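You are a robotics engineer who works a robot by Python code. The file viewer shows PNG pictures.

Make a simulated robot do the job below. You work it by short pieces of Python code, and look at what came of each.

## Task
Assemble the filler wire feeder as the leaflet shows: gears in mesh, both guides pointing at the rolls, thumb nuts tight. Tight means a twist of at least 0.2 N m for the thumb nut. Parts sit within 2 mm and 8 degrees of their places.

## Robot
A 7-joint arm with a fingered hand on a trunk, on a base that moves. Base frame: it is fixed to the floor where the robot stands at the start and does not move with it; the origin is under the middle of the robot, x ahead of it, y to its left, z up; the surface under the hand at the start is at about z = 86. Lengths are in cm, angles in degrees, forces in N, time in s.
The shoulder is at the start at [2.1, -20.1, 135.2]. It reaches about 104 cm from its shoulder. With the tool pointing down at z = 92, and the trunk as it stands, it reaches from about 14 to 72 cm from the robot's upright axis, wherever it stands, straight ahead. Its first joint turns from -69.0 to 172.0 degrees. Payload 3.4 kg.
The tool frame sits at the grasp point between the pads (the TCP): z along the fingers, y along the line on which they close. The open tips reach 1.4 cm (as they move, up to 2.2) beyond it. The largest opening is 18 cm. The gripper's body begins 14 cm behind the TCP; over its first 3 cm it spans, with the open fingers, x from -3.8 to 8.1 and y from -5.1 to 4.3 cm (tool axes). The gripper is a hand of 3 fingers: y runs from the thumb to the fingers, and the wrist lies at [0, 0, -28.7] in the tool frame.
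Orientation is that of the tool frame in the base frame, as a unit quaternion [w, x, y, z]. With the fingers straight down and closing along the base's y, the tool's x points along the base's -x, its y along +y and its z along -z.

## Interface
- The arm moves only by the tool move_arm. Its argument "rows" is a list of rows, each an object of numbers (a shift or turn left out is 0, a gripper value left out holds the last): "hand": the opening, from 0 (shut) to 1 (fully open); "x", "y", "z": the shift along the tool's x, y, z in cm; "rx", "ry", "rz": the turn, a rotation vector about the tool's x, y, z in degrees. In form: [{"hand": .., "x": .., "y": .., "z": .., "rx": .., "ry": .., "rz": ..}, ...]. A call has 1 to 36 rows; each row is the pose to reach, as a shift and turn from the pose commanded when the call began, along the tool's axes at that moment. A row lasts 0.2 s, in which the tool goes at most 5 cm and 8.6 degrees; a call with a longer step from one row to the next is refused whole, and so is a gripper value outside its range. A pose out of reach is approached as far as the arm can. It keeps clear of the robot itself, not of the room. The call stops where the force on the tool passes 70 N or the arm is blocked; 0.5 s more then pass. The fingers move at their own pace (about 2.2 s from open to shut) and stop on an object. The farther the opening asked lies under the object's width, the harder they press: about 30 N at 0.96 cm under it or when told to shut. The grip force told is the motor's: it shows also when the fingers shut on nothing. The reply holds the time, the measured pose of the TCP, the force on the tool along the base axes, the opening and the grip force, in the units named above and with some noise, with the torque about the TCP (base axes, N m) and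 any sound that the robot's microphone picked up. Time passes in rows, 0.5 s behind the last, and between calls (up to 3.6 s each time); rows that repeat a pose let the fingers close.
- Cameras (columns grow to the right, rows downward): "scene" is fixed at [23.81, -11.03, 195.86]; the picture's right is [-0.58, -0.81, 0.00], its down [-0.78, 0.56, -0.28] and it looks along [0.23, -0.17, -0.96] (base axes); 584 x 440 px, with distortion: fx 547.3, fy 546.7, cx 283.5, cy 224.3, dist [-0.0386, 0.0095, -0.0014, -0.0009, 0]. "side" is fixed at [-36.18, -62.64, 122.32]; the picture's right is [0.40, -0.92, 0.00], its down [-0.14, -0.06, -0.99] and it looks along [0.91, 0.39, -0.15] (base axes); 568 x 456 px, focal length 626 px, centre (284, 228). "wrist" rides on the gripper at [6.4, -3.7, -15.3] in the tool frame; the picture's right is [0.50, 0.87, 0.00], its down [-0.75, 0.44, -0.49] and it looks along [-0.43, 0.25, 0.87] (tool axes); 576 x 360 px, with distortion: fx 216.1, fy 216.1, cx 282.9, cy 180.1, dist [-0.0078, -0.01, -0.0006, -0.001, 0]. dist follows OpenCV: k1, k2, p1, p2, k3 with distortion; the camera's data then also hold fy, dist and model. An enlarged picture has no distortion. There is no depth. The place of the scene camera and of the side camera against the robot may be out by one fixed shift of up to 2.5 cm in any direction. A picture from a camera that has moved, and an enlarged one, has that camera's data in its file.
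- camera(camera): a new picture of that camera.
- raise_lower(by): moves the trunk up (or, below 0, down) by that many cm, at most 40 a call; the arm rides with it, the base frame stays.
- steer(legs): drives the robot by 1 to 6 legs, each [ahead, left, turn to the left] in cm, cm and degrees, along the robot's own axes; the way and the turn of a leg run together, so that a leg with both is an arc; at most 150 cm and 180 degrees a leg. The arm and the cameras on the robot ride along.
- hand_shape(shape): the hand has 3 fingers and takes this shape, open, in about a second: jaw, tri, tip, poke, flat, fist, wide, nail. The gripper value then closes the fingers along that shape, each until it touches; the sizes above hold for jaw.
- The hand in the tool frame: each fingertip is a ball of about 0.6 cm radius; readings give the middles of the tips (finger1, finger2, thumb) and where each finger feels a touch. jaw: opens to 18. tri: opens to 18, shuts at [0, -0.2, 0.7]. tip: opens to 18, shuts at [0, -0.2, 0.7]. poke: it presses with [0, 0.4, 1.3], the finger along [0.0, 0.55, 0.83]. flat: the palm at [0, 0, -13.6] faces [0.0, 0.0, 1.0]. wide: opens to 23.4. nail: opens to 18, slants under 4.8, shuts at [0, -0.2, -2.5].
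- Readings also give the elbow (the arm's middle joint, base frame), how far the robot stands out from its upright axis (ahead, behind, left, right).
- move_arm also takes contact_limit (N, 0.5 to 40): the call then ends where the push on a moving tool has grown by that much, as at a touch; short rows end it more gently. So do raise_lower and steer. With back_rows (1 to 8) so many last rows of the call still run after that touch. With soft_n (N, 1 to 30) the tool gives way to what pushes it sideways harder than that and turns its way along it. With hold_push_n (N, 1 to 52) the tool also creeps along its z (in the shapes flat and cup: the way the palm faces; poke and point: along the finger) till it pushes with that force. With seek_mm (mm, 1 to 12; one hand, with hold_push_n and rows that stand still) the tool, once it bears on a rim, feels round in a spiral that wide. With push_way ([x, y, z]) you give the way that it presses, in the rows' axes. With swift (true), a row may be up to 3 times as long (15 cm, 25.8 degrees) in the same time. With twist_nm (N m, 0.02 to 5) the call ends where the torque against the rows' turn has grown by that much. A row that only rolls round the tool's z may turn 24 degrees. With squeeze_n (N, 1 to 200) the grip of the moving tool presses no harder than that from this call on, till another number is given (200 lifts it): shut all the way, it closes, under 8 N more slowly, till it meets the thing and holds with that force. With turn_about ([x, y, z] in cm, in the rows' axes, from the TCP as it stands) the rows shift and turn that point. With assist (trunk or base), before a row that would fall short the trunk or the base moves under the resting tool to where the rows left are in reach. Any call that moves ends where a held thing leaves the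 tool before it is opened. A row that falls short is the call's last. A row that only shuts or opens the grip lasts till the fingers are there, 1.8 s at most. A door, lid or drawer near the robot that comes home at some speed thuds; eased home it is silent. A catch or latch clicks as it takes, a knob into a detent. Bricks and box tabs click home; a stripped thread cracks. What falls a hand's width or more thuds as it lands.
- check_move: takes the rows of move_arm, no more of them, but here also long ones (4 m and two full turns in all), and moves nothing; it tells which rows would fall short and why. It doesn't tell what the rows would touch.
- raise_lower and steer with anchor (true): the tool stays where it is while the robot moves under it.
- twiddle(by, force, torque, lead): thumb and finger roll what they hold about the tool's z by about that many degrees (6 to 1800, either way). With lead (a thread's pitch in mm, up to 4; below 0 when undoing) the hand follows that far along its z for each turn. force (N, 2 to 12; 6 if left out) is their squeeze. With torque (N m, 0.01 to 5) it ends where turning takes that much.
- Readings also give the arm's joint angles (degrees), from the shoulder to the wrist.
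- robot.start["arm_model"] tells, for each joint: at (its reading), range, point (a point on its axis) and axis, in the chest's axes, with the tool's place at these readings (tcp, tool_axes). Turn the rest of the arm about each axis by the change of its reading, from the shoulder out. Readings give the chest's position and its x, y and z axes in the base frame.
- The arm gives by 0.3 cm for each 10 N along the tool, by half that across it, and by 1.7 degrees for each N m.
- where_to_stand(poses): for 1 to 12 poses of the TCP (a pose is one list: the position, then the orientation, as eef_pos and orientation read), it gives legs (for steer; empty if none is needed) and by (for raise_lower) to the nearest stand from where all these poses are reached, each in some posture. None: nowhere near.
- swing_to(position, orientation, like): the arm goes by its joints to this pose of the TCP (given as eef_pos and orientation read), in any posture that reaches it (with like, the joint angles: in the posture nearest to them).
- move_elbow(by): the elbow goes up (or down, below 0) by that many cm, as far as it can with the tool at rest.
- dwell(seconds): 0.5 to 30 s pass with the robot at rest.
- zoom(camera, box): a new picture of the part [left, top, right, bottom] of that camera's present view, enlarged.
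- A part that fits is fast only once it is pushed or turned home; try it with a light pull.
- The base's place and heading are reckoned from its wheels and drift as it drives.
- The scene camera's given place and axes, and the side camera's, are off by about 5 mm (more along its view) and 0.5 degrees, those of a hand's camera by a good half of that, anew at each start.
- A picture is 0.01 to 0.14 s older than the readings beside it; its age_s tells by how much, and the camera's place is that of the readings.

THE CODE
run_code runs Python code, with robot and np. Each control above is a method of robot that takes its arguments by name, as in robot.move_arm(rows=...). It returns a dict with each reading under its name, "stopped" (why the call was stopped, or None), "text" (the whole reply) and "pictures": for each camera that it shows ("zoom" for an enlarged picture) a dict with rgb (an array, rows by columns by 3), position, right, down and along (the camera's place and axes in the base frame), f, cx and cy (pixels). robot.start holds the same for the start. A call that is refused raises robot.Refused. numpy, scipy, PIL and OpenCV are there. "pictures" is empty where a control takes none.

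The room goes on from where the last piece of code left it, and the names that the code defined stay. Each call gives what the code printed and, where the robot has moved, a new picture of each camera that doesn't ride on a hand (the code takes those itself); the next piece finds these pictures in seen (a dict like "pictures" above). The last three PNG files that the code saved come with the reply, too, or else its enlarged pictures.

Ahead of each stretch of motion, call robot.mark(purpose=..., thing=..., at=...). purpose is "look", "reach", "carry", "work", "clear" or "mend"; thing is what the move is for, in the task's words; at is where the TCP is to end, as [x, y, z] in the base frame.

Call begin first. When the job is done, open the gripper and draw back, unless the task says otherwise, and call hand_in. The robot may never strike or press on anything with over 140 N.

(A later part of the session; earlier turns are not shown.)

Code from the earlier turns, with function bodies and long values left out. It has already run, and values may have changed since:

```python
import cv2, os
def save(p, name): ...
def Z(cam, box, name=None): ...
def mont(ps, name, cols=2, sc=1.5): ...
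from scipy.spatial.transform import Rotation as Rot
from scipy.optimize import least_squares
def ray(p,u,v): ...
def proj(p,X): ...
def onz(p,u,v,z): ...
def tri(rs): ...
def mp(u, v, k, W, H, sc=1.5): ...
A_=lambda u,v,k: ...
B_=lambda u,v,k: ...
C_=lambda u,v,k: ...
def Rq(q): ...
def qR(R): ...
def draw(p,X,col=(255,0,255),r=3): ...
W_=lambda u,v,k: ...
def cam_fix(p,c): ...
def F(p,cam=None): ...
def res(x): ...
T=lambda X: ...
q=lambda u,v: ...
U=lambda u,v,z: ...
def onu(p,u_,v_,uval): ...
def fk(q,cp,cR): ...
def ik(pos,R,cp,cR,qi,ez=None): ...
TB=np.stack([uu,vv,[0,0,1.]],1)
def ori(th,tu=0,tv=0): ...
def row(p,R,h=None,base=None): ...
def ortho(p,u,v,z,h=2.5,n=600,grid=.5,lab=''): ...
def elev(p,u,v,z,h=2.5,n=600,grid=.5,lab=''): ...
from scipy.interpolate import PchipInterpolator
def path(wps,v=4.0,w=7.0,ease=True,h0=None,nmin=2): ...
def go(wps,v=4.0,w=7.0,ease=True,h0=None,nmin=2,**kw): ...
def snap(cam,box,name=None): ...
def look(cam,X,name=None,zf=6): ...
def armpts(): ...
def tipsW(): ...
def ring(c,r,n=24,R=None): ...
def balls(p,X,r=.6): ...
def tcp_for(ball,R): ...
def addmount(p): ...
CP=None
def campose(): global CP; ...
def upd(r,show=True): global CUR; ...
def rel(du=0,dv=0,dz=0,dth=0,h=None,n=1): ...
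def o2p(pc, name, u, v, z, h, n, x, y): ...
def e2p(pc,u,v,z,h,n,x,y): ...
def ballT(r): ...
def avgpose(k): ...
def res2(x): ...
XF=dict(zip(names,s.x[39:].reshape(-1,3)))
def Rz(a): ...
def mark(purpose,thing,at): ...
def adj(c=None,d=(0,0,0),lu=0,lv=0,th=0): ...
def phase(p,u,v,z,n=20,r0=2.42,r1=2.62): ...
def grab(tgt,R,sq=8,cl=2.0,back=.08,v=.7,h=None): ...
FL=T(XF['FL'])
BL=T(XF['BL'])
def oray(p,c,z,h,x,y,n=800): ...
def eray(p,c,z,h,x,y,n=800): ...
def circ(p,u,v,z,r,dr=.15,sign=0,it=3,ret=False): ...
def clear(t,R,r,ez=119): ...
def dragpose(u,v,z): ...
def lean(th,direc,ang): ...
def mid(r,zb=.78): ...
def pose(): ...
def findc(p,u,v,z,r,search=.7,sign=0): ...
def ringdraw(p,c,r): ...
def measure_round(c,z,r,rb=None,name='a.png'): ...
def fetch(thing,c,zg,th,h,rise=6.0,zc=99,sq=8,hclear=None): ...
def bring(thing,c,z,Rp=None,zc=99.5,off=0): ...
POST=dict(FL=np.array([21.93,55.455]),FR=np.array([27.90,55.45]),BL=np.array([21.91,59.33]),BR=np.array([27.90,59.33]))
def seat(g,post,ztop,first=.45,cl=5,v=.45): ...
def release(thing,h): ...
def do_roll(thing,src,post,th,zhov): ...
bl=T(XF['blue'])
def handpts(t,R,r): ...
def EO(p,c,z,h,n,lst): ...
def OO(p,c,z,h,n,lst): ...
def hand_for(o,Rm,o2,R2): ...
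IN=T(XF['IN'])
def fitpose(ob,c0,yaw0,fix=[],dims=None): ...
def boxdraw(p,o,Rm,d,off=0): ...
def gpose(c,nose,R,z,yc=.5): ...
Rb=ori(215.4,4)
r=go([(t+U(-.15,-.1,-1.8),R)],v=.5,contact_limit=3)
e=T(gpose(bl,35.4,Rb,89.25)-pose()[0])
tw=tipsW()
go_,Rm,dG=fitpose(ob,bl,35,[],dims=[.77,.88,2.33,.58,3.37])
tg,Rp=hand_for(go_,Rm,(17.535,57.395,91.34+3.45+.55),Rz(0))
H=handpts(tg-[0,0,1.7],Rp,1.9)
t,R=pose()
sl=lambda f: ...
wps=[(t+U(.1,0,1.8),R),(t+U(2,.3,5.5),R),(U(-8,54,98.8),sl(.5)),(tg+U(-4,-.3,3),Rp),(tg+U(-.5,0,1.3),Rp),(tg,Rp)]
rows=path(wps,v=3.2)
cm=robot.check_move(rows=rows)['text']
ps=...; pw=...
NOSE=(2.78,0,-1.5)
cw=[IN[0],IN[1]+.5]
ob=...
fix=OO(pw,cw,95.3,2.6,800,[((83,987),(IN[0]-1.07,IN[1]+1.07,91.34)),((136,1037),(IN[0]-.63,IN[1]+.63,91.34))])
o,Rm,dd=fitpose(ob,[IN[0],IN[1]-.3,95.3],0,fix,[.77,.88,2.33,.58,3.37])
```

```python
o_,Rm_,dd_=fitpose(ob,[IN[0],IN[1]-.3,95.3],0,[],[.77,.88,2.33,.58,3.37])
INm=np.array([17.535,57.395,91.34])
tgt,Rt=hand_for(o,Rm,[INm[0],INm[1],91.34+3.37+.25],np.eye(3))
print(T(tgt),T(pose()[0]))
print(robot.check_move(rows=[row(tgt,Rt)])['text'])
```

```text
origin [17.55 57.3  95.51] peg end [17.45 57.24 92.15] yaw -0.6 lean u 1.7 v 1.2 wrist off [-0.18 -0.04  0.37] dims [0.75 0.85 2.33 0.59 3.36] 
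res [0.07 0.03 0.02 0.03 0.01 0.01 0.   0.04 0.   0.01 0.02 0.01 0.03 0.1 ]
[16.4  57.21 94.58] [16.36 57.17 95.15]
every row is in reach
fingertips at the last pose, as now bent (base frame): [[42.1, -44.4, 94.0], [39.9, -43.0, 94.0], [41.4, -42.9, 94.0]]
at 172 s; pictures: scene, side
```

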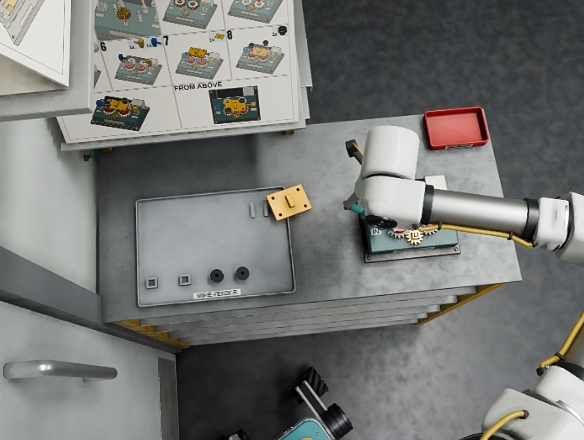

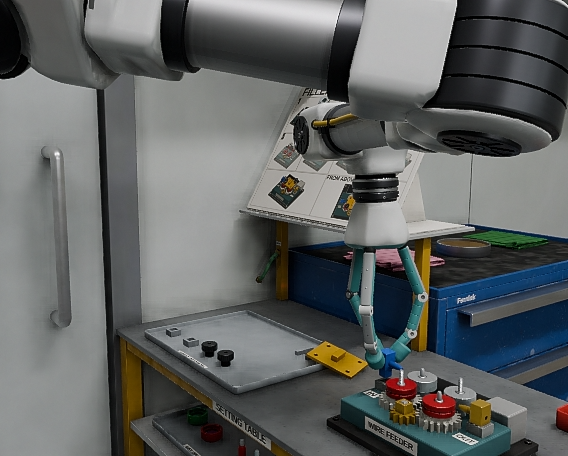

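```python
mark('carry','blue guide',tgt+U(0,0,-1.3))
r=go([(tgt,Rt)],v=.4,w=2,contact_limit=3)
X=U(IN[0],IN[1],92.5)
ps=look('side',X,'m_s');pw=look('wrist',U(IN[0],IN[1],94.7),'m_w',3)
print(T(pose()[0]))
mont([elev(ps,IN[0],IN[1],92.8,2.8,800),ortho(pw,cw[0],cw[1],94.9,2.6,800)],'a.png',2,1)
```

```text
t 172.8 stop None | uvz [16.38 57.28 94.6 ] th 179.5 lean -4.8 -2.3 | F [-0.32 -0.65 -0.1 ] M [-0.01  0.01  0.  ] open 0.82 ff 7.7
    fingertips: [[1.34, 0.79, 0.69], [-1.32, 0.69, 0.72], [0.01, -0.15, 0.61]] | touch: [[0.84, 0.76, 0.67], [-0.91, 0.83, 0.76], [-0.02, 0.25, 0.58]] | joint angles: [33.1, 78.5, -48.2, 126.0, 69.6, -88.2, 165.2] | joints allow a turn about the tool's z of: [10.0, -330.0]
[16.38 57.28 94.6 ]
at 173 s; pictures: scene, side, a.png
```

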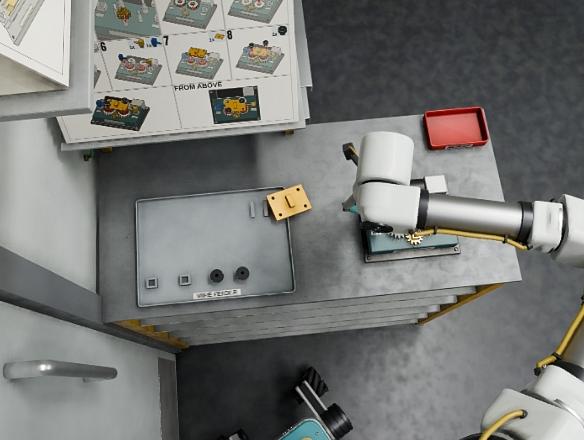

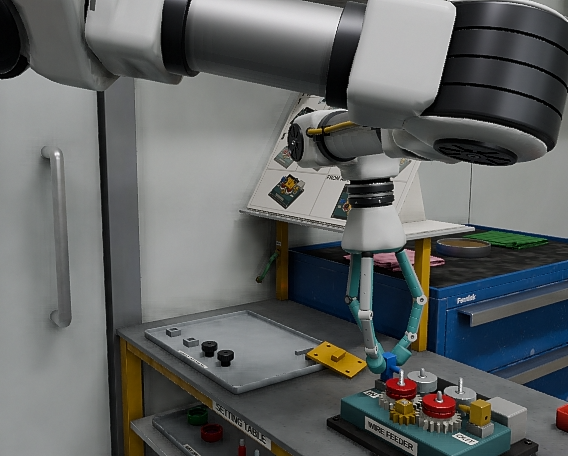

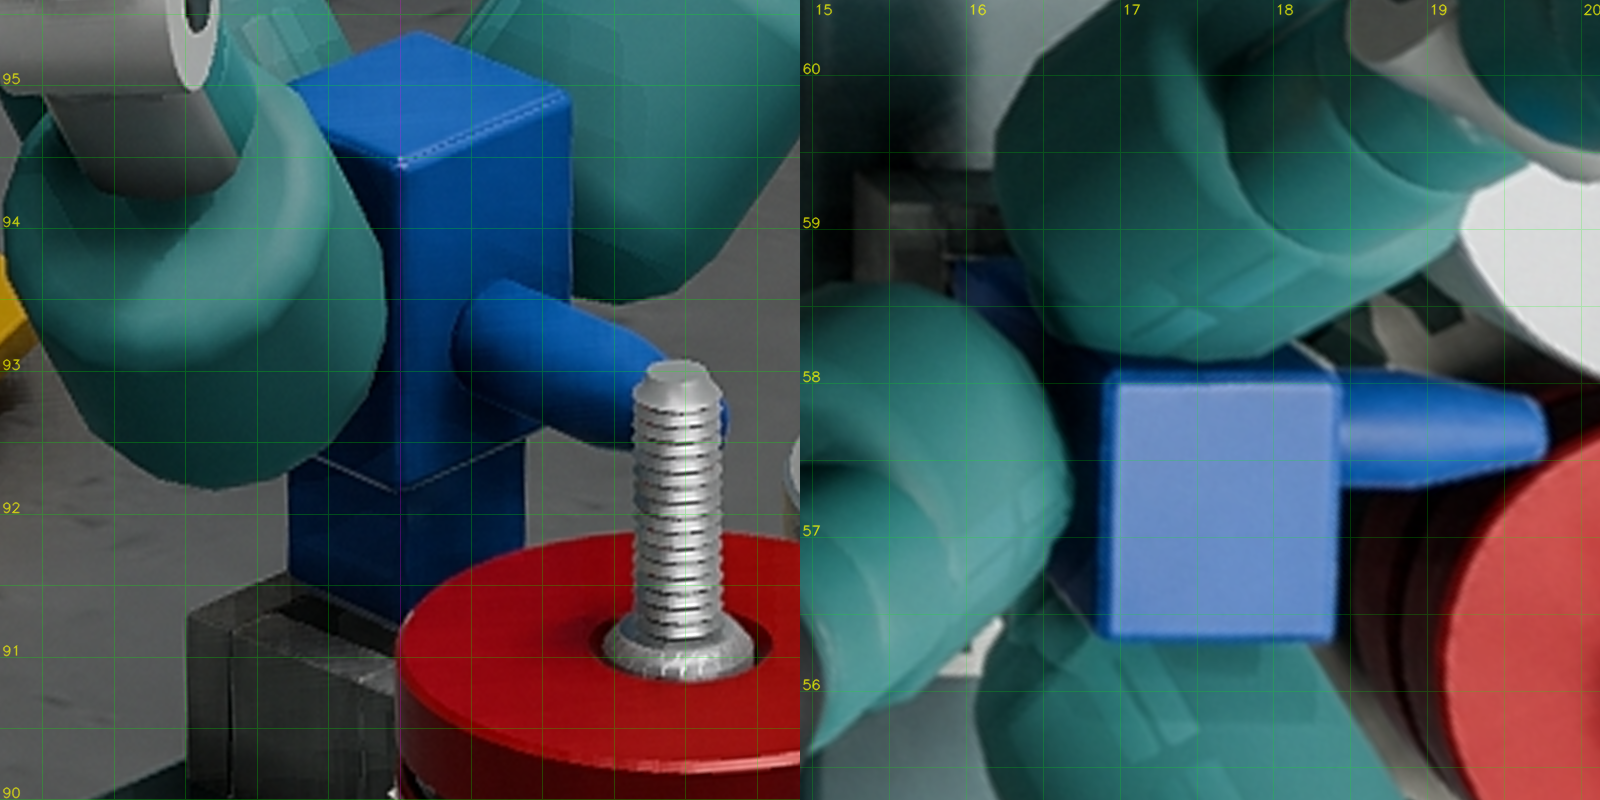

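```python
def gam(p,g=.55):
    return {'rgb':(255*(np.asarray(p['rgb'])/255.)**g).astype(np.uint8)}
pw6=look('wrist',U(IN[0]-.6,IN[1]+.6,91.5),'m_w6',6)
def drawsq(p,c,hw,z,col=(255,255,0),off=0):
    q=dict(p);im=np.asarray(p['rgb']).astype(np.uint8).copy()
    pts=proj(p,np.array([U(c[0]+a*hw,c[1]+b*hw,z) for a,b in [(-1,-1),(1,-1),(1,1),(-1,1)]]))
    cv2.polylines(im,[np.round(pts*16).astype(np.int32)],True,col,1,cv2.LINE_AA,4);q['rgb']=im;return q
a=elev(drawsq(drawsq(ps,INm,.63,91.34),INm,1.07,91.34),IN[0],IN[1],91.6,1.7,850,0.5)
b=ortho(pw6,IN[0]-.3,IN[1]+.3,91.34,1.2,850,.5)
mont([gam(a),gam(b,.5)],'a.png',2,1)
```

```text
at 173 s; pictures: a.png
```

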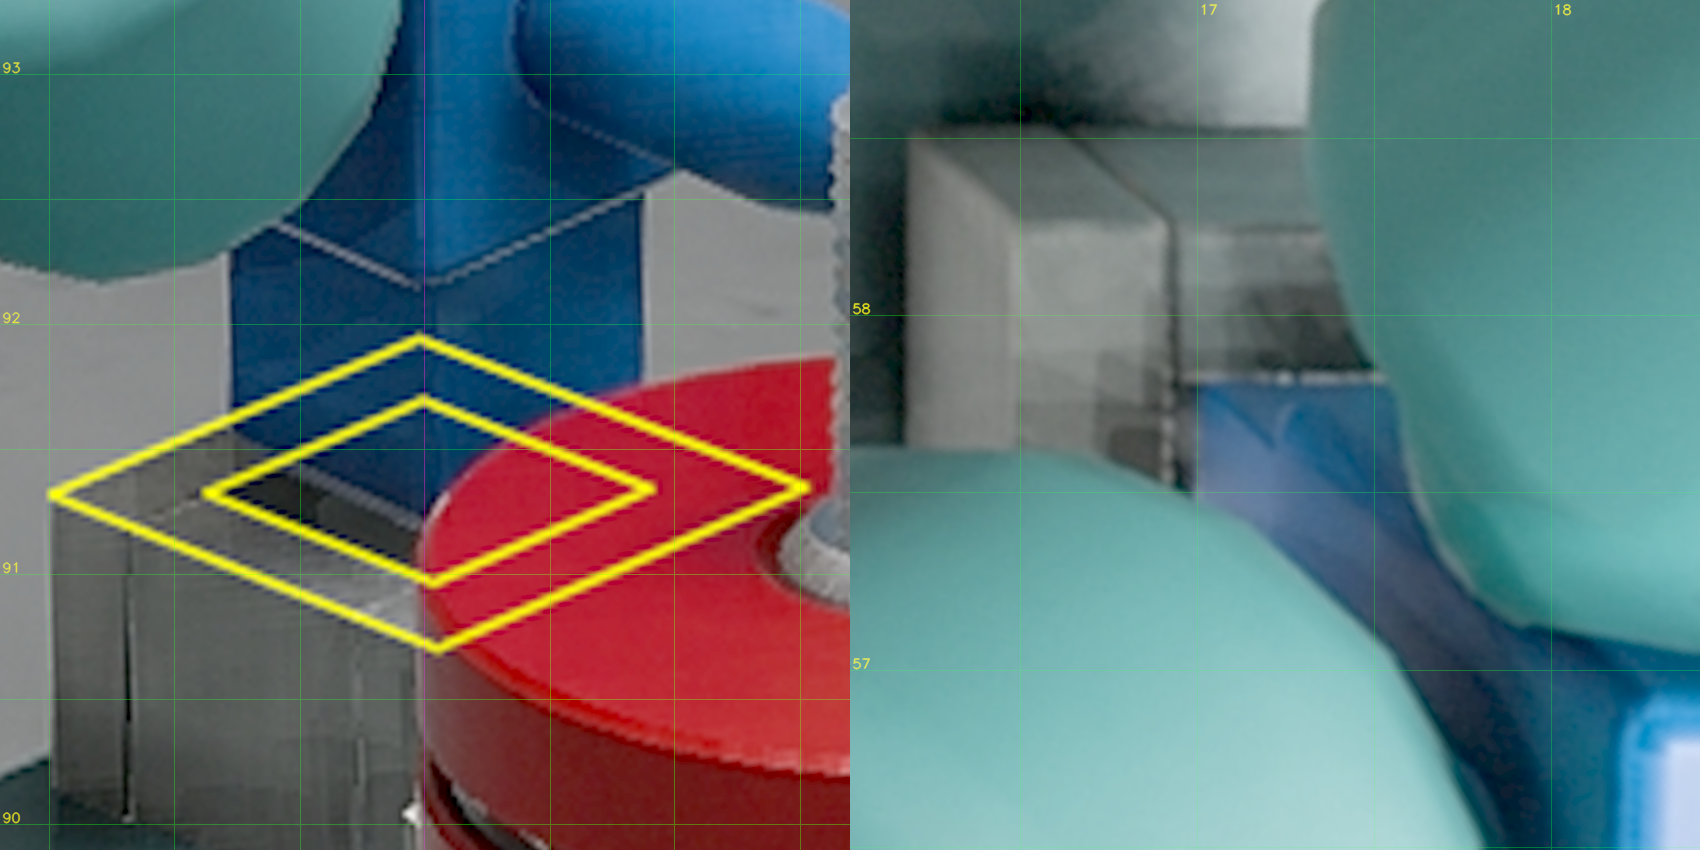

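```python
t,R=pose();t=CP[0].copy() if False else t
d=U(.03,-.075,0)
mark('work','blue guide',t+d+U(0,0,-1.3))
r=go([(t+d+U(0,0,-.1),R),(t+d+U(0,0,-1.38),R)],v=.2,w=2,contact_limit=4)
print(T(t),T(pose()[0]))
ps=look('side',X,'m_s');pw=look('wrist',U(IN[0],IN[1],93.7),'m_w',3)
mont([gam(elev(ps,IN[0],IN[1],92.5,2.8,800),.8),ortho(pw,cw[0],cw[1],93.7,2.6,800)],'a.png',2,1)
```

```text
t 175.0 stop None | uvz [16.33 57.25 93.3 ] th 179.5 lean -4.8 -2.3 | F [-1.32  0.28  1.7 ] M [0.   0.01 0.01] open 0.73 ff 8.4
    fingertips: [[1.34, 0.79, 0.69], [-1.29, 0.85, 0.69], [0.01, -0.15, 0.61]] | touch: [[0.93, 0.88, 0.63], [-0.95, 0.8, 0.7], [0.0, 0.25, 0.67]] | joint angles: [32.0, 78.0, -48.9, 125.4, 68.1, -87.0, 165.3] | joints allow a turn about the tool's z of: [10.0, -330.0]
[16.38 57.28 94.6 ] [16.33 57.25 93.3 ]
at 175 s; pictures: scene, side, a.png
```

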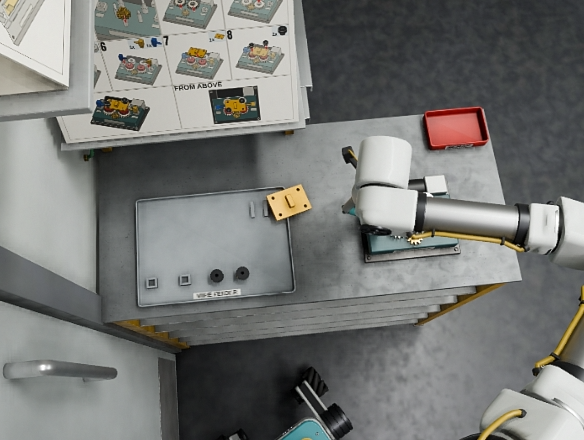

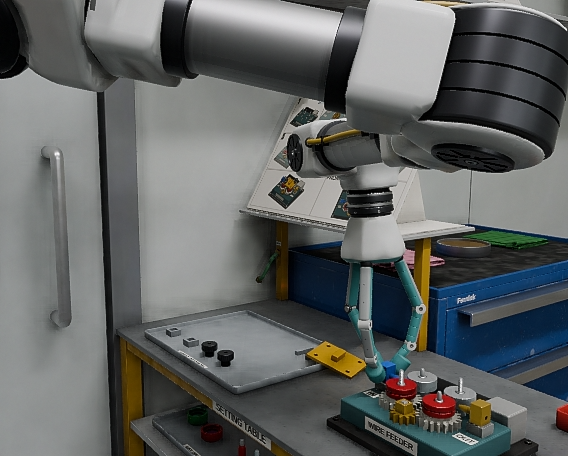

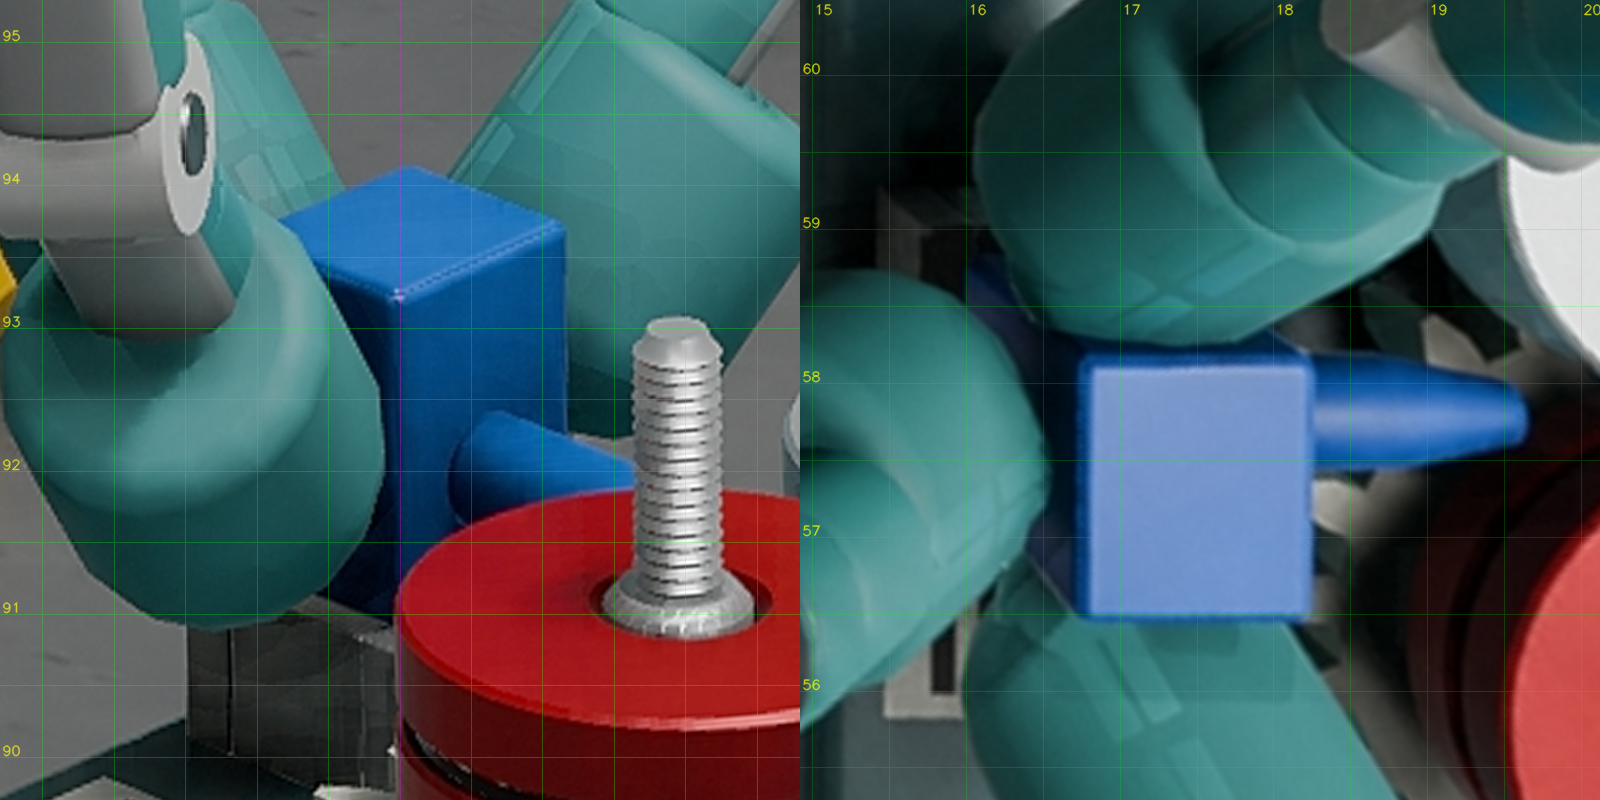

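```python
H4={k:T(XF[k]) for k in ('pBL','pFL','pBR','pFR')};print(H4)
pc0=np.mean(list(H4.values()),0);print(pc0)
Xp=U(*pc0)
pS=look('side',Xp,'pl_s');pC=look('scene',Xp,'pl_c')
print(T(pS['position']),T(pC['position']),pS['rgb'].shape,pC['rgb'].shape)
mont([pS,pC],'a.png',2,1.5)
```

```text
{'pBL': array([-2.58, 64.54, 88.87]), 'pFL': array([-1.38, 60.85, 88.52]), 'pBR': array([ 2.87, 66.47, 87.37]), 'pFR': array([ 4.08, 62.79, 87.03])}
[ 0.75 63.66 87.95]
[ 72.79  -0.53 124.04] [ -2.48  26.09 196.72] (456, 568, 3) (443, 584, 3)
at 175 s; pictures: a.png
```

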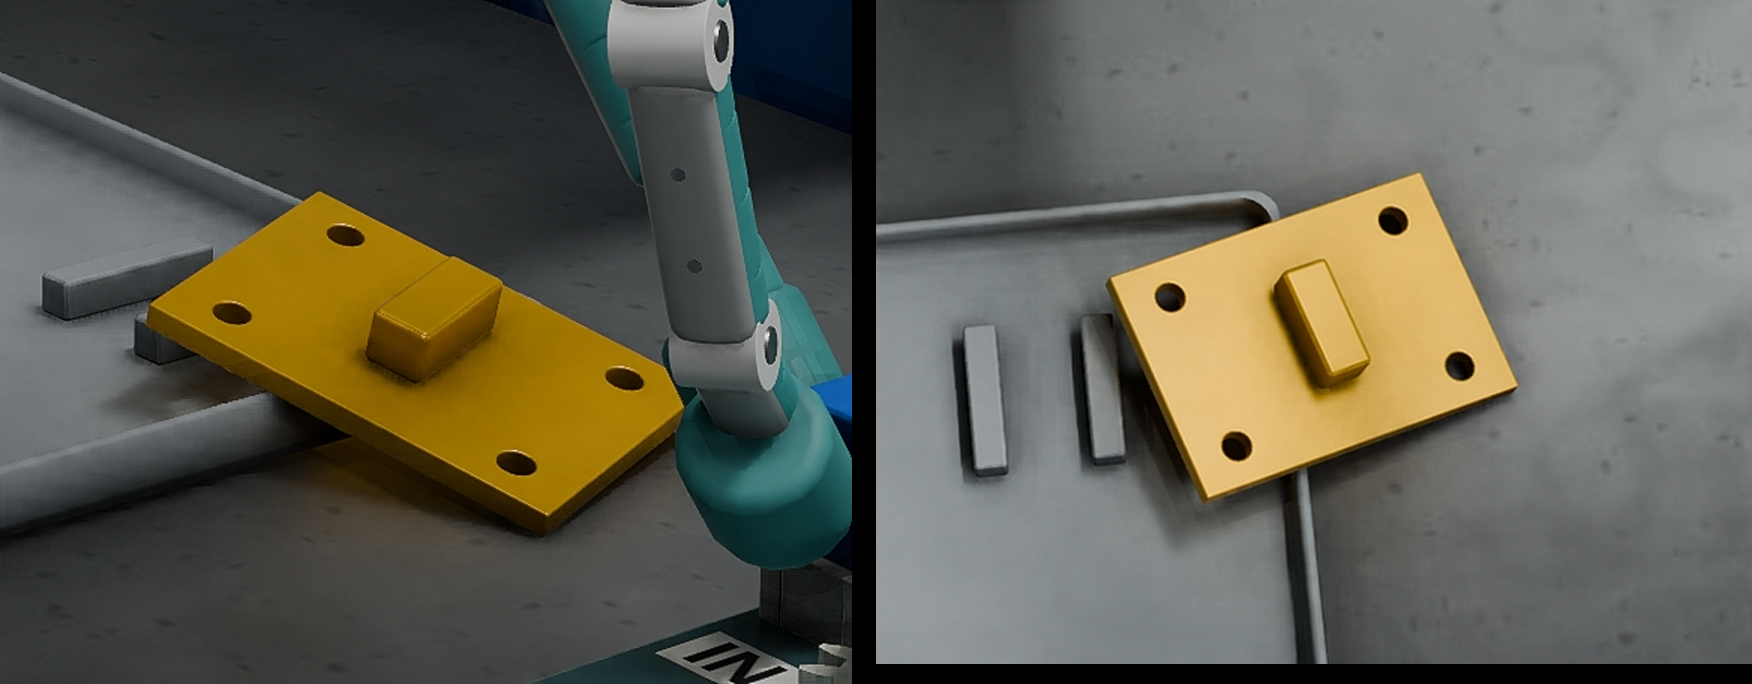

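```python
def pk(p,x,y,x0=0,sc=1.5): return np.array([(x-x0+.5)/sc-.5,(y+.5)/sc-.5])
obs=[]
for (x,y),m in [((345,235),('H',-1,1)),((232,313),('H',-1,-1)),((624,378),('H',1,1)),((516,463),('H',1,-1)),((319,192),('C',-1,1)),((150,305),('C',-1,-1)),((548,516),('C',1,-1)),((544,537),('D',1,-1)),((147,326),('D',-1,-1)),
  ((452,256),('T',-1,1)),((503,279),('T',1,1)),((427,337),('T',1,-1)),((376,314),('T',-1,-1)),((367,357),('B',-1,-1)),((416,381),('B',1,-1)),((495,327),('B',1,1))]: obs.append((pS,pk(pS,x,y),m))
for (x,y),m in [((1170,297),('H',-1,1)),((1237,446),('H',-1,-1)),((1393,220),('H',1,1)),((1460,366),('H',1,-1)),((1111,277),('C',-1,1)),((1421,173),('C',1,1)),((1518,385),('C',1,-1)),((1207,498),('C',-1,-1)),
  ((1283,270),('T',-1,1)),((1327,258),('T',1,1)),((1370,364),('T',1,-1)),((1326,377),('T',-1,-1))]: obs.append((pC,pk(pC,x,y,876),m))
def pm(m,d):
    k,a,b=m
    return np.array({'H':[a*d[0],b*d[1],0],'C':[a*d[2],b*d[3],0],'D':[a*d[2],b*d[3],-d[4]],'T':[a*d[5],b*d[6],d[7]],'B':[a*d[5],b*d[6],0]}[k])
def fplate(obs,x0,d0,wd=1e-3):
    def f(x):
        Rm=Rot.from_rotvec(x[3:6]).as_matrix();r=[]
        for p,uv,m in obs:
            X=TB@(x[:3]+Rm@pm(m,x[6:]));r+=list((proj(p,X)[0]-uv)*((X-p['position'])@p['along'])/p['f'])
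        return np.r_[r,(x[6:]-d0)*wd]
    s=least_squares(f,np.r_[x0,d0],loss='soft_l1',f_scale=.03);Rm=Rot.from_rotvec(s.x[3:6]).as_matrix()
    print('c',s.x[:3],'yaw %.1f'%np.degrees(np.arctan2(Rm[1,0],Rm[0,0])),'normal',np.round(Rm[:,2],3),'dims',s.x[6:],'\nres',np.round(np.linalg.norm(s.fun[:-8].reshape(-1,2),axis=1),2))
    return s.x[:3],Rm,s.x[6:]
PC,PR,PD=fplate(obs,np.r_[pc0,0,.25,.33],np.array([3,1.95,4.2,3,.5,.5,1.3,1.]))
print(POST)
```

```text
c [ 0.78 63.66 87.94] yaw 19.4 normal [ 0.26 -0.01  0.96] dims [2.99 1.94 4.16 2.85 0.46 0.54 1.36 1.04] 
res [0.02 0.01 0.02 0.   0.03 0.01 0.03 0.03 0.01 0.01 0.04 0.03 0.05 0.1  0.12 0.08 0.01 0.01 0.02 0.01 0.02 0.05 0.02 0.02 0.05 0.06 0.07 0.1 ]
{'FL': array([21.93, 55.45]), 'FR': array([27.9 , 55.45]), 'BL': array([21.91, 59.33]), 'BR': array([27.9 , 59.33])}
at 175 s; pictures: none, as the robot has not moved
```

```python
def plate_grip(side,hz=.62,yoff=-.58,c=None,Rm=None):
    c=PC if c is None else c;Rm=PR if Rm is None else Rm
    z=-Rm[:,2];y=side*Rm[:,0];R=np.stack([np.cross(y,z),y,z],1)   # side=+1: thumb on the plate's -x side
    t=c+Rm[:,2]*(hz+.72)-y*yoff
    return TB@t,TB@R
for s_ in (1,-1):
    t,R=plate_grip(s_);print(s_,T(t),clear(t,R,2.35),'cam',T(t+R@[6.4,-3.7,-15.3]))
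    t2,R2=plate_grip(s_,c=np.array([24.91,57.39,93.43]),Rm=np.eye(3))
    print('   feeder',T(t2),clear(t2,R2,1.5))
pf=F(snap('scene',None));pg=F(snap('side',None))
a=look('scene',U(3,72,106.5),None,4);b=look('side',U(3,72,106.5),None,4)
def dots(p,pts,col=(255,0,255)):
    im=np.asarray(p['rgb']).astype(np.uint8).copy()
    for x in pts:
        u_,v_=proj(p,U(*x))[0];cv2.circle(im,(int(round(u_)),int(round(v_))),3,col,1,cv2.LINE_AA)
    return {'rgb':im}
L=[(4.5,71,107),(4.5,71,106),(0,71,107),(0,71,106),(-5,71,107),(-5,71,106),(4.5,76,107)]
c=look('scene',T(pose()[0]+pose()[1]@[6.4,-3.7,-15.3])@TB.T,None,5)
mont([dots(a,L),dots(b,L),c],'a.png',3,1)
```

```text
1 [ 1.66 63.83 89.09] (array([ 34.,  61., -45., 106.,  71., -76., 136.]), np.float64(0.0), {'wall': (36.5, 'th'), 'ledge': (0.4, 'cam'), 'frame': (38.0, 'th'), 'leaflet': (1.9, 'cam')}) cam [  0.33  68.51 105.37]
   feeder [25.49 57.39 94.77] (array([ 115.,   83., -147.,  132.,   58.,  -74., -172.]), np.float64(11.05), {'wall': (50.9, 'wrist'), 'ledge': (16.9, 'cam'), 'frame': (49.9, 'wrist'), 'leaflet': (18.4, 'cam')})
-1 [ 0.6  63.46 89.37] (array([ 36.,  60., -47., 107.,  70., -76., -43.]), np.float64(0.0), {'wall': (36.9, 'f2'), 'ledge': (3.6, 'body'), 'frame': (39.9, 'f1'), 'leaflet': (5.3, 'body')}) cam [  9.97  58.39 102.62]
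   feeder [24.33 57.39 94.77] (array([ 131.,   96., -147.,  122.,   78.,  -78.,  -30.]), np.float64(0.05), {'wall': (57.6, 'wrist'), 'ledge': (18.7, 'f2'), 'frame': (56.6, 'wrist'), 'leaflet': (20.6, 'f2')})
at 175 s; pictures: a.png
```

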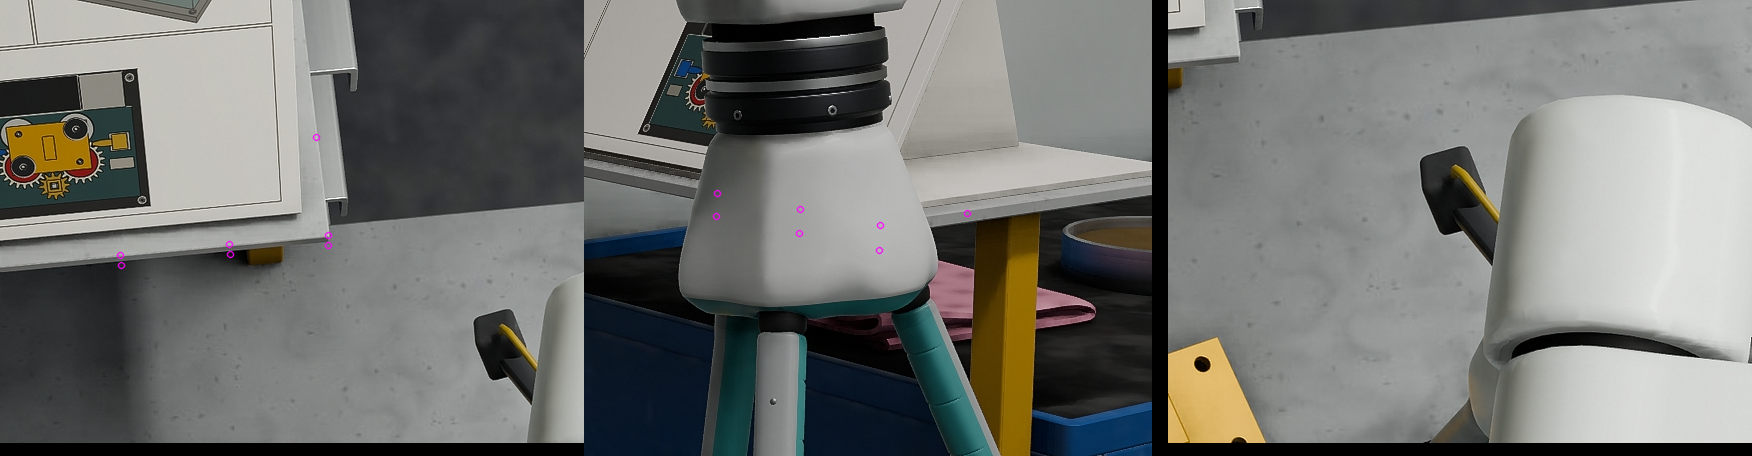

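```python
def split(R):
    """tool pose -> (th, tilt rotvec in table axes)"""
    Rt=TB.T@R;z=-Rt[:,2];ax=np.cross([0,0,1.],z);s=np.linalg.norm(ax);rv=ax/s*np.arcsin(s) if s>1e-9 else np.zeros(3)
    R0=Rot.from_rotvec(-rv).as_matrix()@Rt
    return np.degrees(np.arctan2(-R0[1,1],-R0[0,1])),rv
def join(th,rv): return TB@Rot.from_rotvec(rv).as_matrix()@TB.T@ori(th)
def path2(keys,v=3.5,w=8.2,h0=None):
    """keys: (uvz, th unwrapped, tilt rotvec, hand); the first key is the present pose"""
    t,Rc=pose();K=np.array([np.r_[k[0],k[1],np.degrees(k[2]),k[3]] for k in keys])
    def cost(d): return np.maximum.reduce([np.linalg.norm(d[:,:3],axis=1)/v,np.linalg.norm(d[:,3:7],axis=1)/w,np.abs(d[:,7])/.09,np.full(len(d),1e-9)])
    s=np.r_[0,np.cumsum(cost(np.diff(K,axis=0)))];f=PchipInterpolator(s,K)(np.linspace(0,s[-1],600))
    s=np.r_[0,np.cumsum(cost(np.diff(f,axis=0)))];L=s[-1];n=int(np.ceil(L+1.7));sp=np.ones(n);sp[0]=.45;sp[1]=.85;sp[-1]=.3;sp[-2]=.7
    rows=[];prev=np.zeros(3);poses=[]
    for x in np.cumsum(sp)/sp.sum()*L:
        k=np.array([np.interp(x,s,f[:,j]) for j in range(8)]);p=U(*k[:3]);R=join(k[3],np.radians(k[4:7]));poses.append((p,R,k[7]))
        rv=np.degrees(Rot.from_matrix(Rc.T@R).as_rotvec());a=np.linalg.norm(rv)
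        if a>1e-6:
            alt=rv/a*(a-360)
            if np.linalg.norm(alt-prev)<np.linalg.norm(rv-prev): rv=alt
        prev=rv;d=Rc.T@(p-t)
        rows.append({**{nm:round(float(q),3) for nm,q in zip(['x','y','z','rx','ry','rz'],np.r_[d,rv])},'hand':round(float(np.clip(k[7],0,1)),3)})
    return rows,poses
tG,RG=plate_grip(-1);thG,rvG=split(RG);print(thG,np.degrees(rvG),np.abs(join(thG,rvG)-RG).max())
t,R=pose();th0,rv0=split(R);th0%=360;c0=T(t);g=T(tG);nrm=PR[:,2]
keys=[(c0,th0,rv0,.15),(c0+[0,0,2.4],th0+2,rv0,.15),(c0+[-2.5,0,4.3],th0+35,rv0*.8,.16),((c0+g)/2*[1,1,0]+[0,0,96.5],th0+115,(rv0+rvG)/2,.18),(g+nrm*4.2+[.6,-.3,0],thG+360-12,rvG*.95,.19),(g+nrm*1.7,thG+360,rvG,.19)]
rows,poses=path2(keys);print(len(rows))
print(robot.check_move(rows=rows)['text'])
for p,Rr,h in poses[::3]+poses[-1:]:
    Hh=handpts(p,Rr,h*9+.65);cam=T(p+Rr@[6.4,-3.7,-15.3])
    print(T(p),'cam',cam,'lowest',round(min(x[1][2]-x[2] for x in Hh),1),clear(p,Rr,2.3)[2]['ledge'])
```

```text
18.664403361351553 [ 0.74 15.22 -0.  ] 1.1102230246251565e-16
27
every row is in reach
fingertips at the last pose, as now bent (base frame): [[53.3, -31.7, 90.3], [55.8, -32.2, 90.6], [54.4, -32.8, 90.3]]
Traceback (most recent call last):
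  File "code80", line 30, in <module>
    print(T(p),'cam',cam,'lowest',round(min(x[1][2]-x[2] for x in Hh),1),clear(p,Rr,2.3)[2]['ledge'])
                                                                         ~~~~~^^^^^^^^^^
  File "code34", line 17, in clear
    qq,e=ik(t,R,cp,cR,np.array([62,15,-68,70,61,-88,-15.]),ez);_,_,pts,axs=fk(qq,cp,cR)
         ~~^^^^^^^^^^^^^^^^^^^^^^^^^^^^^^^^^^^^^^^^^^^^^^^^^^^
  File "code10", line 19, in ik
    s=least_squares(r,np.clip(qi,RG[:,0]+.1,RG[:,1]-.1),bounds=(RG[:,0],RG[:,1]));return s.x,np.linalg.norm(s.fun[:6])
                      ~~~~~~~^^^^^^^^^^^^^^^^^^^^^^^^^^
ValueError: operands could not be broadcast together with shapes (7,) (3,) (3,)
at 175 s; pictures: scene, side
```

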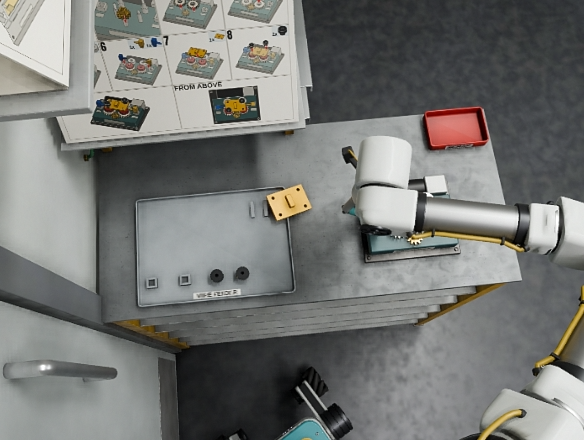

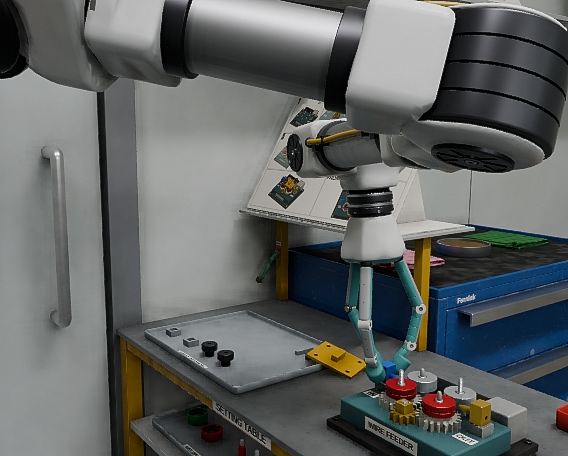

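```python
RGp=RG.copy()
am=robot.start['arm_model'];print(am.keys() if isinstance(am,dict) else type(am))
print(str(am)[:900])
import types,dis
used={}
def names(co):
    s={i.argval for i in dis.get_instructions(co) if i.opname=='LOAD_GLOBAL'}
    for k in co.co_consts:
        if isinstance(k,types.CodeType): s|=names(k)
    return s
G_=dict(globals())
for n_,f_ in G_.items():
    if isinstance(f_,types.FunctionType) and f_.__code__.co_filename.startswith('code'):
        for k in names(f_.__code__):
            if k in G_ and not callable(G_[k]) and not isinstance(G_[k],types.ModuleType): used.setdefault(k,[]).append(n_)
print({k:v[:3] for k,v in used.items()})
```

```text
dict_keys(['at', 'range', 'point', 'axis', 'slides', 'tcp', 'tool_axes'])
{'at': [66.61, 106.1, -49.15, 120.55, 104.54, -102.2, -71.77], 'range': [[-66.0, 170.0], [-23.0, 147.0], [-147.0, 147.0], [2.0, 144.0], [-164.0, 164.0], [-115.0, 115.0], [-172.0, 172.0]], 'point': [[1.89, -11.74, 0.13], [1.89, -19.23, 0.18], [-1.05, -30.31, 1.52], [-4.93, -56.84, 5.65], [6.41, -56.32, 8.89], [30.89, -55.16, 14.09], [30.92, -55.24, 8.59]], 'axis': [[0.0, -1.0, 0.0064], [-0.3962, -0.0059, -0.9181], [-0.2547, -0.96, 0.116], [-0.2773, 0.1874, 0.9423], [0.9273, 0.309, 0.2114], [0.3132, -0.9496, 0.0146], [0.0047, -0.0138, -0.9999]], 'slides': [False, False, False, False, False, False, False], 'tcp': [31.03, -55.56, -14.62], 'tool_axes': [[-1.0, -0.0005, -0.0047], [-0.0004, 0.9999, -0.0138], [0.0047, -0.0138, -0.9999]]}
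{'robot': ['Z', 'go', 'snap'], 'SIG': ['res', 'res2'], 'OBS': ['res'], 'P': ['res', 'snap', 'avgpose'], 'tips': ['res'], 'CAL': ['F'], 'uu': ['T', 'U', 'onu'], 'vv': ['T', 'U', 'ortho'], 'q0': ['fk'], 'AM': ['fk'], 'AX': ['fk'], 'PT': ['fk'], 'RG': ['ik'], 'TB': ['ori', 'path', '_upd'], 'CUR': ['pose', 'upd', 'path'], 'CP': ['pose', 'upd'], 'FULL': ['look', 'f'], 'MO': ['addmount'], 'MR': ['addmount'], 'MOFF': ['campose', 'avgpose'], 'MROT': ['campose', 'avgpose'], 'LOG': ['_upd'], 'PR': ['res2', 'plate_grip'], 'BO': ['res2'], 'OBS2': ['res2'], 'GRP': ['res2'], 'PS': ['res2'], 'B1': ['dragpose'], 'Rd_': ['dragpose'], 'XF': ['do_roll'], 'POST': ['do_roll'], 'Rp': ['sl'], 'R': ['sl'], 'PC': ['plate_grip']}
at 175 s; pictures: none, as the robot has not moved
```

```python
RG=np.array(am['range'],float)
for p,Rr,h in poses[::3]+poses[-1:]:
    Hh=handpts(p,Rr,h*9+.65);cam=T(p+Rr@[6.4,-3.7,-15.3])
    dg=min(np.linalg.norm(np.maximum(np.maximum(np.array([16.7,56.5,90])-x[1],x[1]-np.array([20.3,58.3,93.7])),0))-x[2] for x in Hh)
    print(T(p),'cam',cam,'lowest',round(min(x[1][2]-x[2] for x in Hh),1),'guide',round(dg,1),clear(p,Rr,2.3)[2]['ledge'])
```

```text
[16.33 57.25 94.84] cam [ 11.28  63.01 110.02] lowest 93.2 guide 0.1 (8.8, 'cam')
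[14.81 57.25 97.41] cam [  7.8   61.22 112.38] lowest 95.7 guide 2.3 (9.6, 'cam')
[12.99 57.38 97.56] cam [  4.97  58.61 112.49] lowest 95.9 guide 2.8 (9.5, 'f1')
[11.43 58.23 97.32] cam [  4.01  56.4  112.49] lowest 95.7 guide 3.5 (8.2, 'f1')
[ 9.88 59.44 96.91] cam [  4.5   54.8  112.34] lowest 95.3 guide 5.3 (8.6, 'f1')
[ 8.16 60.51 96.41] cam [  5.85  53.8  111.85] lowest 94.8 guide 6.8 (8.4, 'body')
[ 6.25 61.48 95.8 ] cam [  7.71  53.83 110.91] lowest 94.0 guide 6.9 (5.2, 'f2')
[ 4.18 62.41 94.8 ] cam [  9.51  55.11 109.18] lowest 92.8 guide 7.1 (3.4, 'f2')
[ 1.91 63.22 92.86] cam [ 10.45  57.43 106.36] lowest 90.8 guide 9.0 (3.7, 'body')
[ 1.05 63.44 91.01] cam [ 10.42  58.37 104.26] lowest 89.0 guide 10.0 (3.4, 'body')
at 175 s; pictures: none, as the robot has not moved
```

```python
release('blue guide',.15)
t,R=pose();th0,rv0=split(R);th0%=360;c0=T(t);g=T(tG)
keys=[(c0,th0,rv0,.15),(c0+[0,0,2.4],th0+2,rv0,.15),(c0+[-2.5,0,4.3],th0+35,rv0*.8,.16),((c0+g)/2*[1,1,0]+[0,0,96.5],th0+115,(rv0+rvG)/2,.18),(g+nrm*4.2+[.6,-.3,0],thG+360-12,rvG*.95,.19),(g+nrm*1.5,thG+360,rvG,.19)]
rows,poses=path2(keys)
mark('reach','yellow plate',tG)
r=upd(robot.move_arm(rows=rows,contact_limit=None) if False else robot.move_arm(rows=rows))
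pS=look('side',Xp+[0,0,1],'pl_s');pC=look('scene',Xp,'pl_c');pW=look('wrist',Xp+[0,0,.5],'pl_w',2.5)
def wire(p,c,Rm,d,col=(255,0,255)):
    q=dict(p);im=np.asarray(p['rgb']).astype(np.uint8).copy();S=[(-1,-1),(1,-1),(1,1),(-1,1)]
    for k in 'CT':
        pts=proj(p,np.array([TB@(c+Rm@pm((k,a,b),d)) for a,b in S]));cv2.polylines(im,[np.round(pts*16).astype(np.int32)],True,col,1,cv2.LINE_AA,4)
    an=np.linspace(0,2*np.pi,24)
    for a,b in S:
        pts=proj(p,np.array([TB@(c+Rm@(pm(('H',a,b),d)+[.37*np.cos(x),.37*np.sin(x),0])) for x in an]));cv2.polylines(im,[np.round(pts*16).astype(np.int32)],True,col,1,cv2.LINE_AA,4)
    q['rgb']=im;return q
print('tips in plate frame',np.round([(PR.T@(T(x)-PC)) for x in tipsW()],2))
mont([wire(pS,PC,PR,PD),wire(pC,PC,PR,PD),wire(pW,PC,PR,PD),look('side',U(IN[0],IN[1],92.5))],'a.png',2,1.5)
```

```text
t 182.6 stop None | uvz [ 1.13 63.33 90.83] th 19.5 lean 15.2 -1.1 | F [-0.43 -0.25  0.3 ] M [-0.01 -0.02 -0.01] open 3.42 ff 0.0
    fingertips: [[2.05, 1.21, 0.69], [-2.04, 1.21, 0.69], [-0.03, -2.35, 0.69]] | joint angles: [43.1, 64.5, -55.5, 109.7, 73.5, -72.9, -39.7] | joints allow a turn about the tool's z of: [240.0, -130.0]
tips in plate frame [[-1.7  -2.2   2.18]
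 [-1.71  1.89  2.2 ]
 [ 1.86 -0.11  2.19]]
at 183 s; pictures: scene, side, a.png
```

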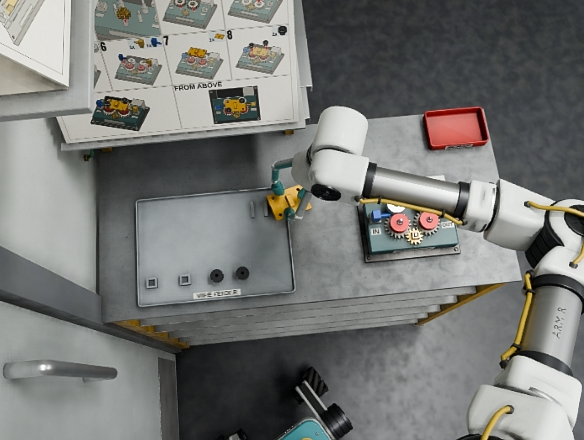

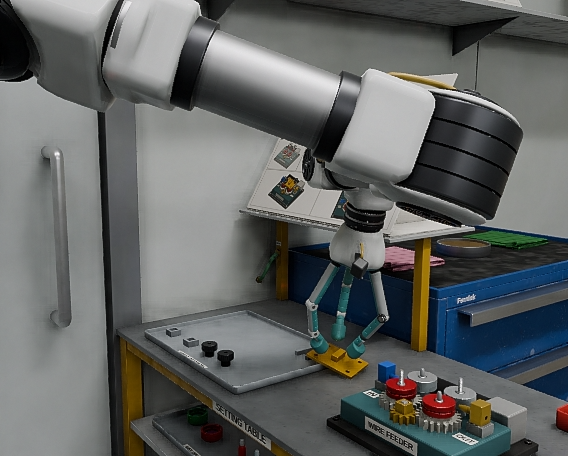

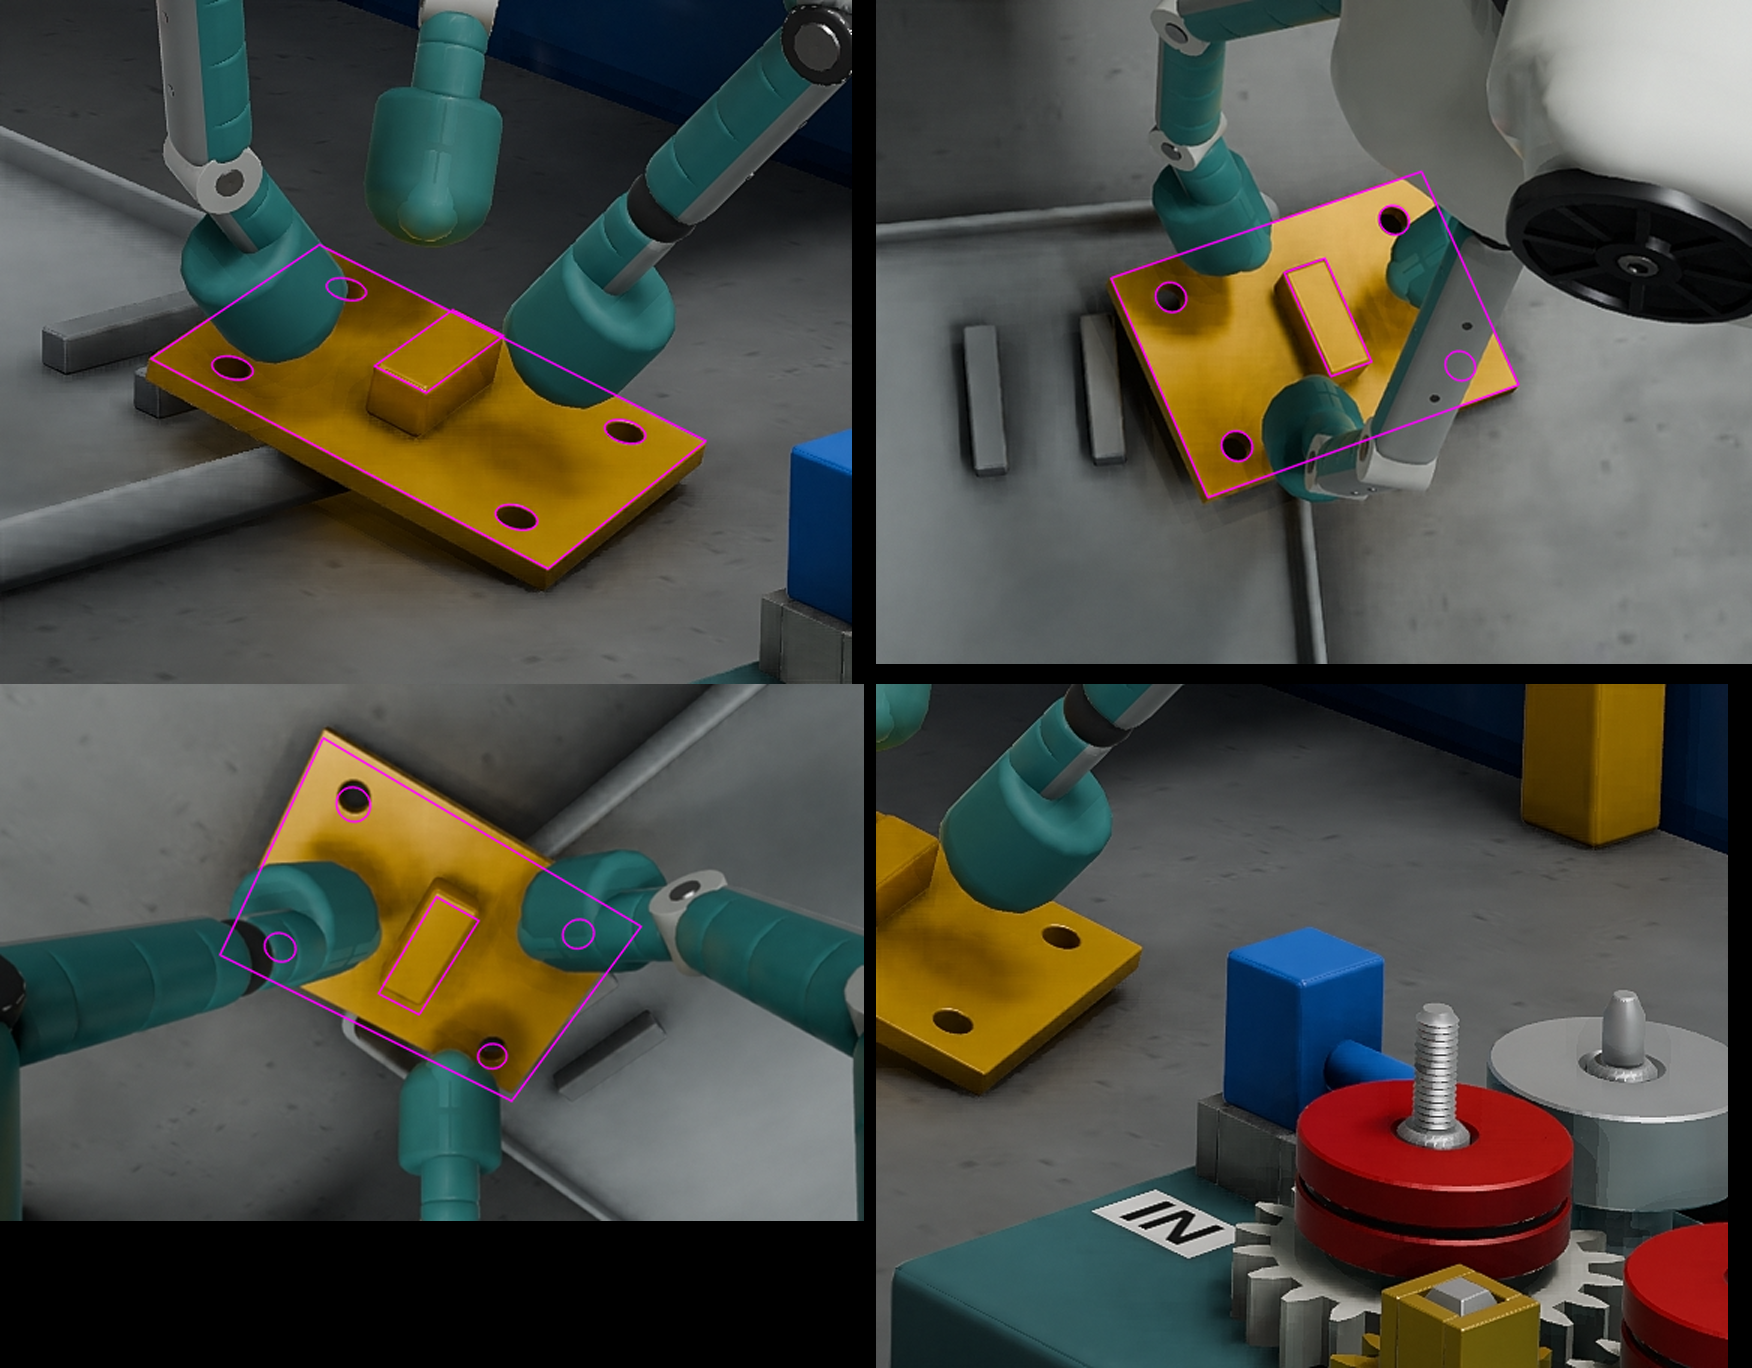

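```python
t,R=pose()
r=grab(t+R@[0,0,1.68],R,sq=8,cl=1.5,back=.05,v=.55)
pS=look('side',Xp+[0,0,1],'pl_s');pC=look('scene',Xp,'pl_c');pW=look('wrist',Xp+[0,0,.5],'pl_w',2.5)
print('tips in plate frame',np.round([(PR.T@(T(x)-PC)) for x in tipsW()],2))
mont([wire(pS,PC,PR,PD),wire(pC,PC,PR,PD),wire(pW,PC,PR,PD)],'a.png',2,1.5)
```

```text
t 185.6 stop None | uvz [ 0.78 63.47 89.31] th 19.5 lean 15.2 -1.1 | F [-0.14  0.04  3.1 ] M [-0.05  0.01  0.  ] open 1.37 ff 2.8
    fingertips: [[0.58, 0.52, 0.84], [-1.26, 0.83, 0.73], [-0.04, -1.77, 0.79]] | touch: [[0.71, 0.08, 1.31], -, [0.0, -1.13, 0.78]] | joint angles: [42.3, 63.2, -56.1, 108.2, 72.3, -71.8, -40.0] | joints allow a turn about the tool's z of: [240.0, -130.0] | a touch in row 8; it went on from row 9
tips in plate frame [[-0.91 -0.62  0.48]
 [-1.23  1.22  0.6 ]
 [ 1.38  0.    0.54]]
at 186 s; pictures: scene, side, a.png
```

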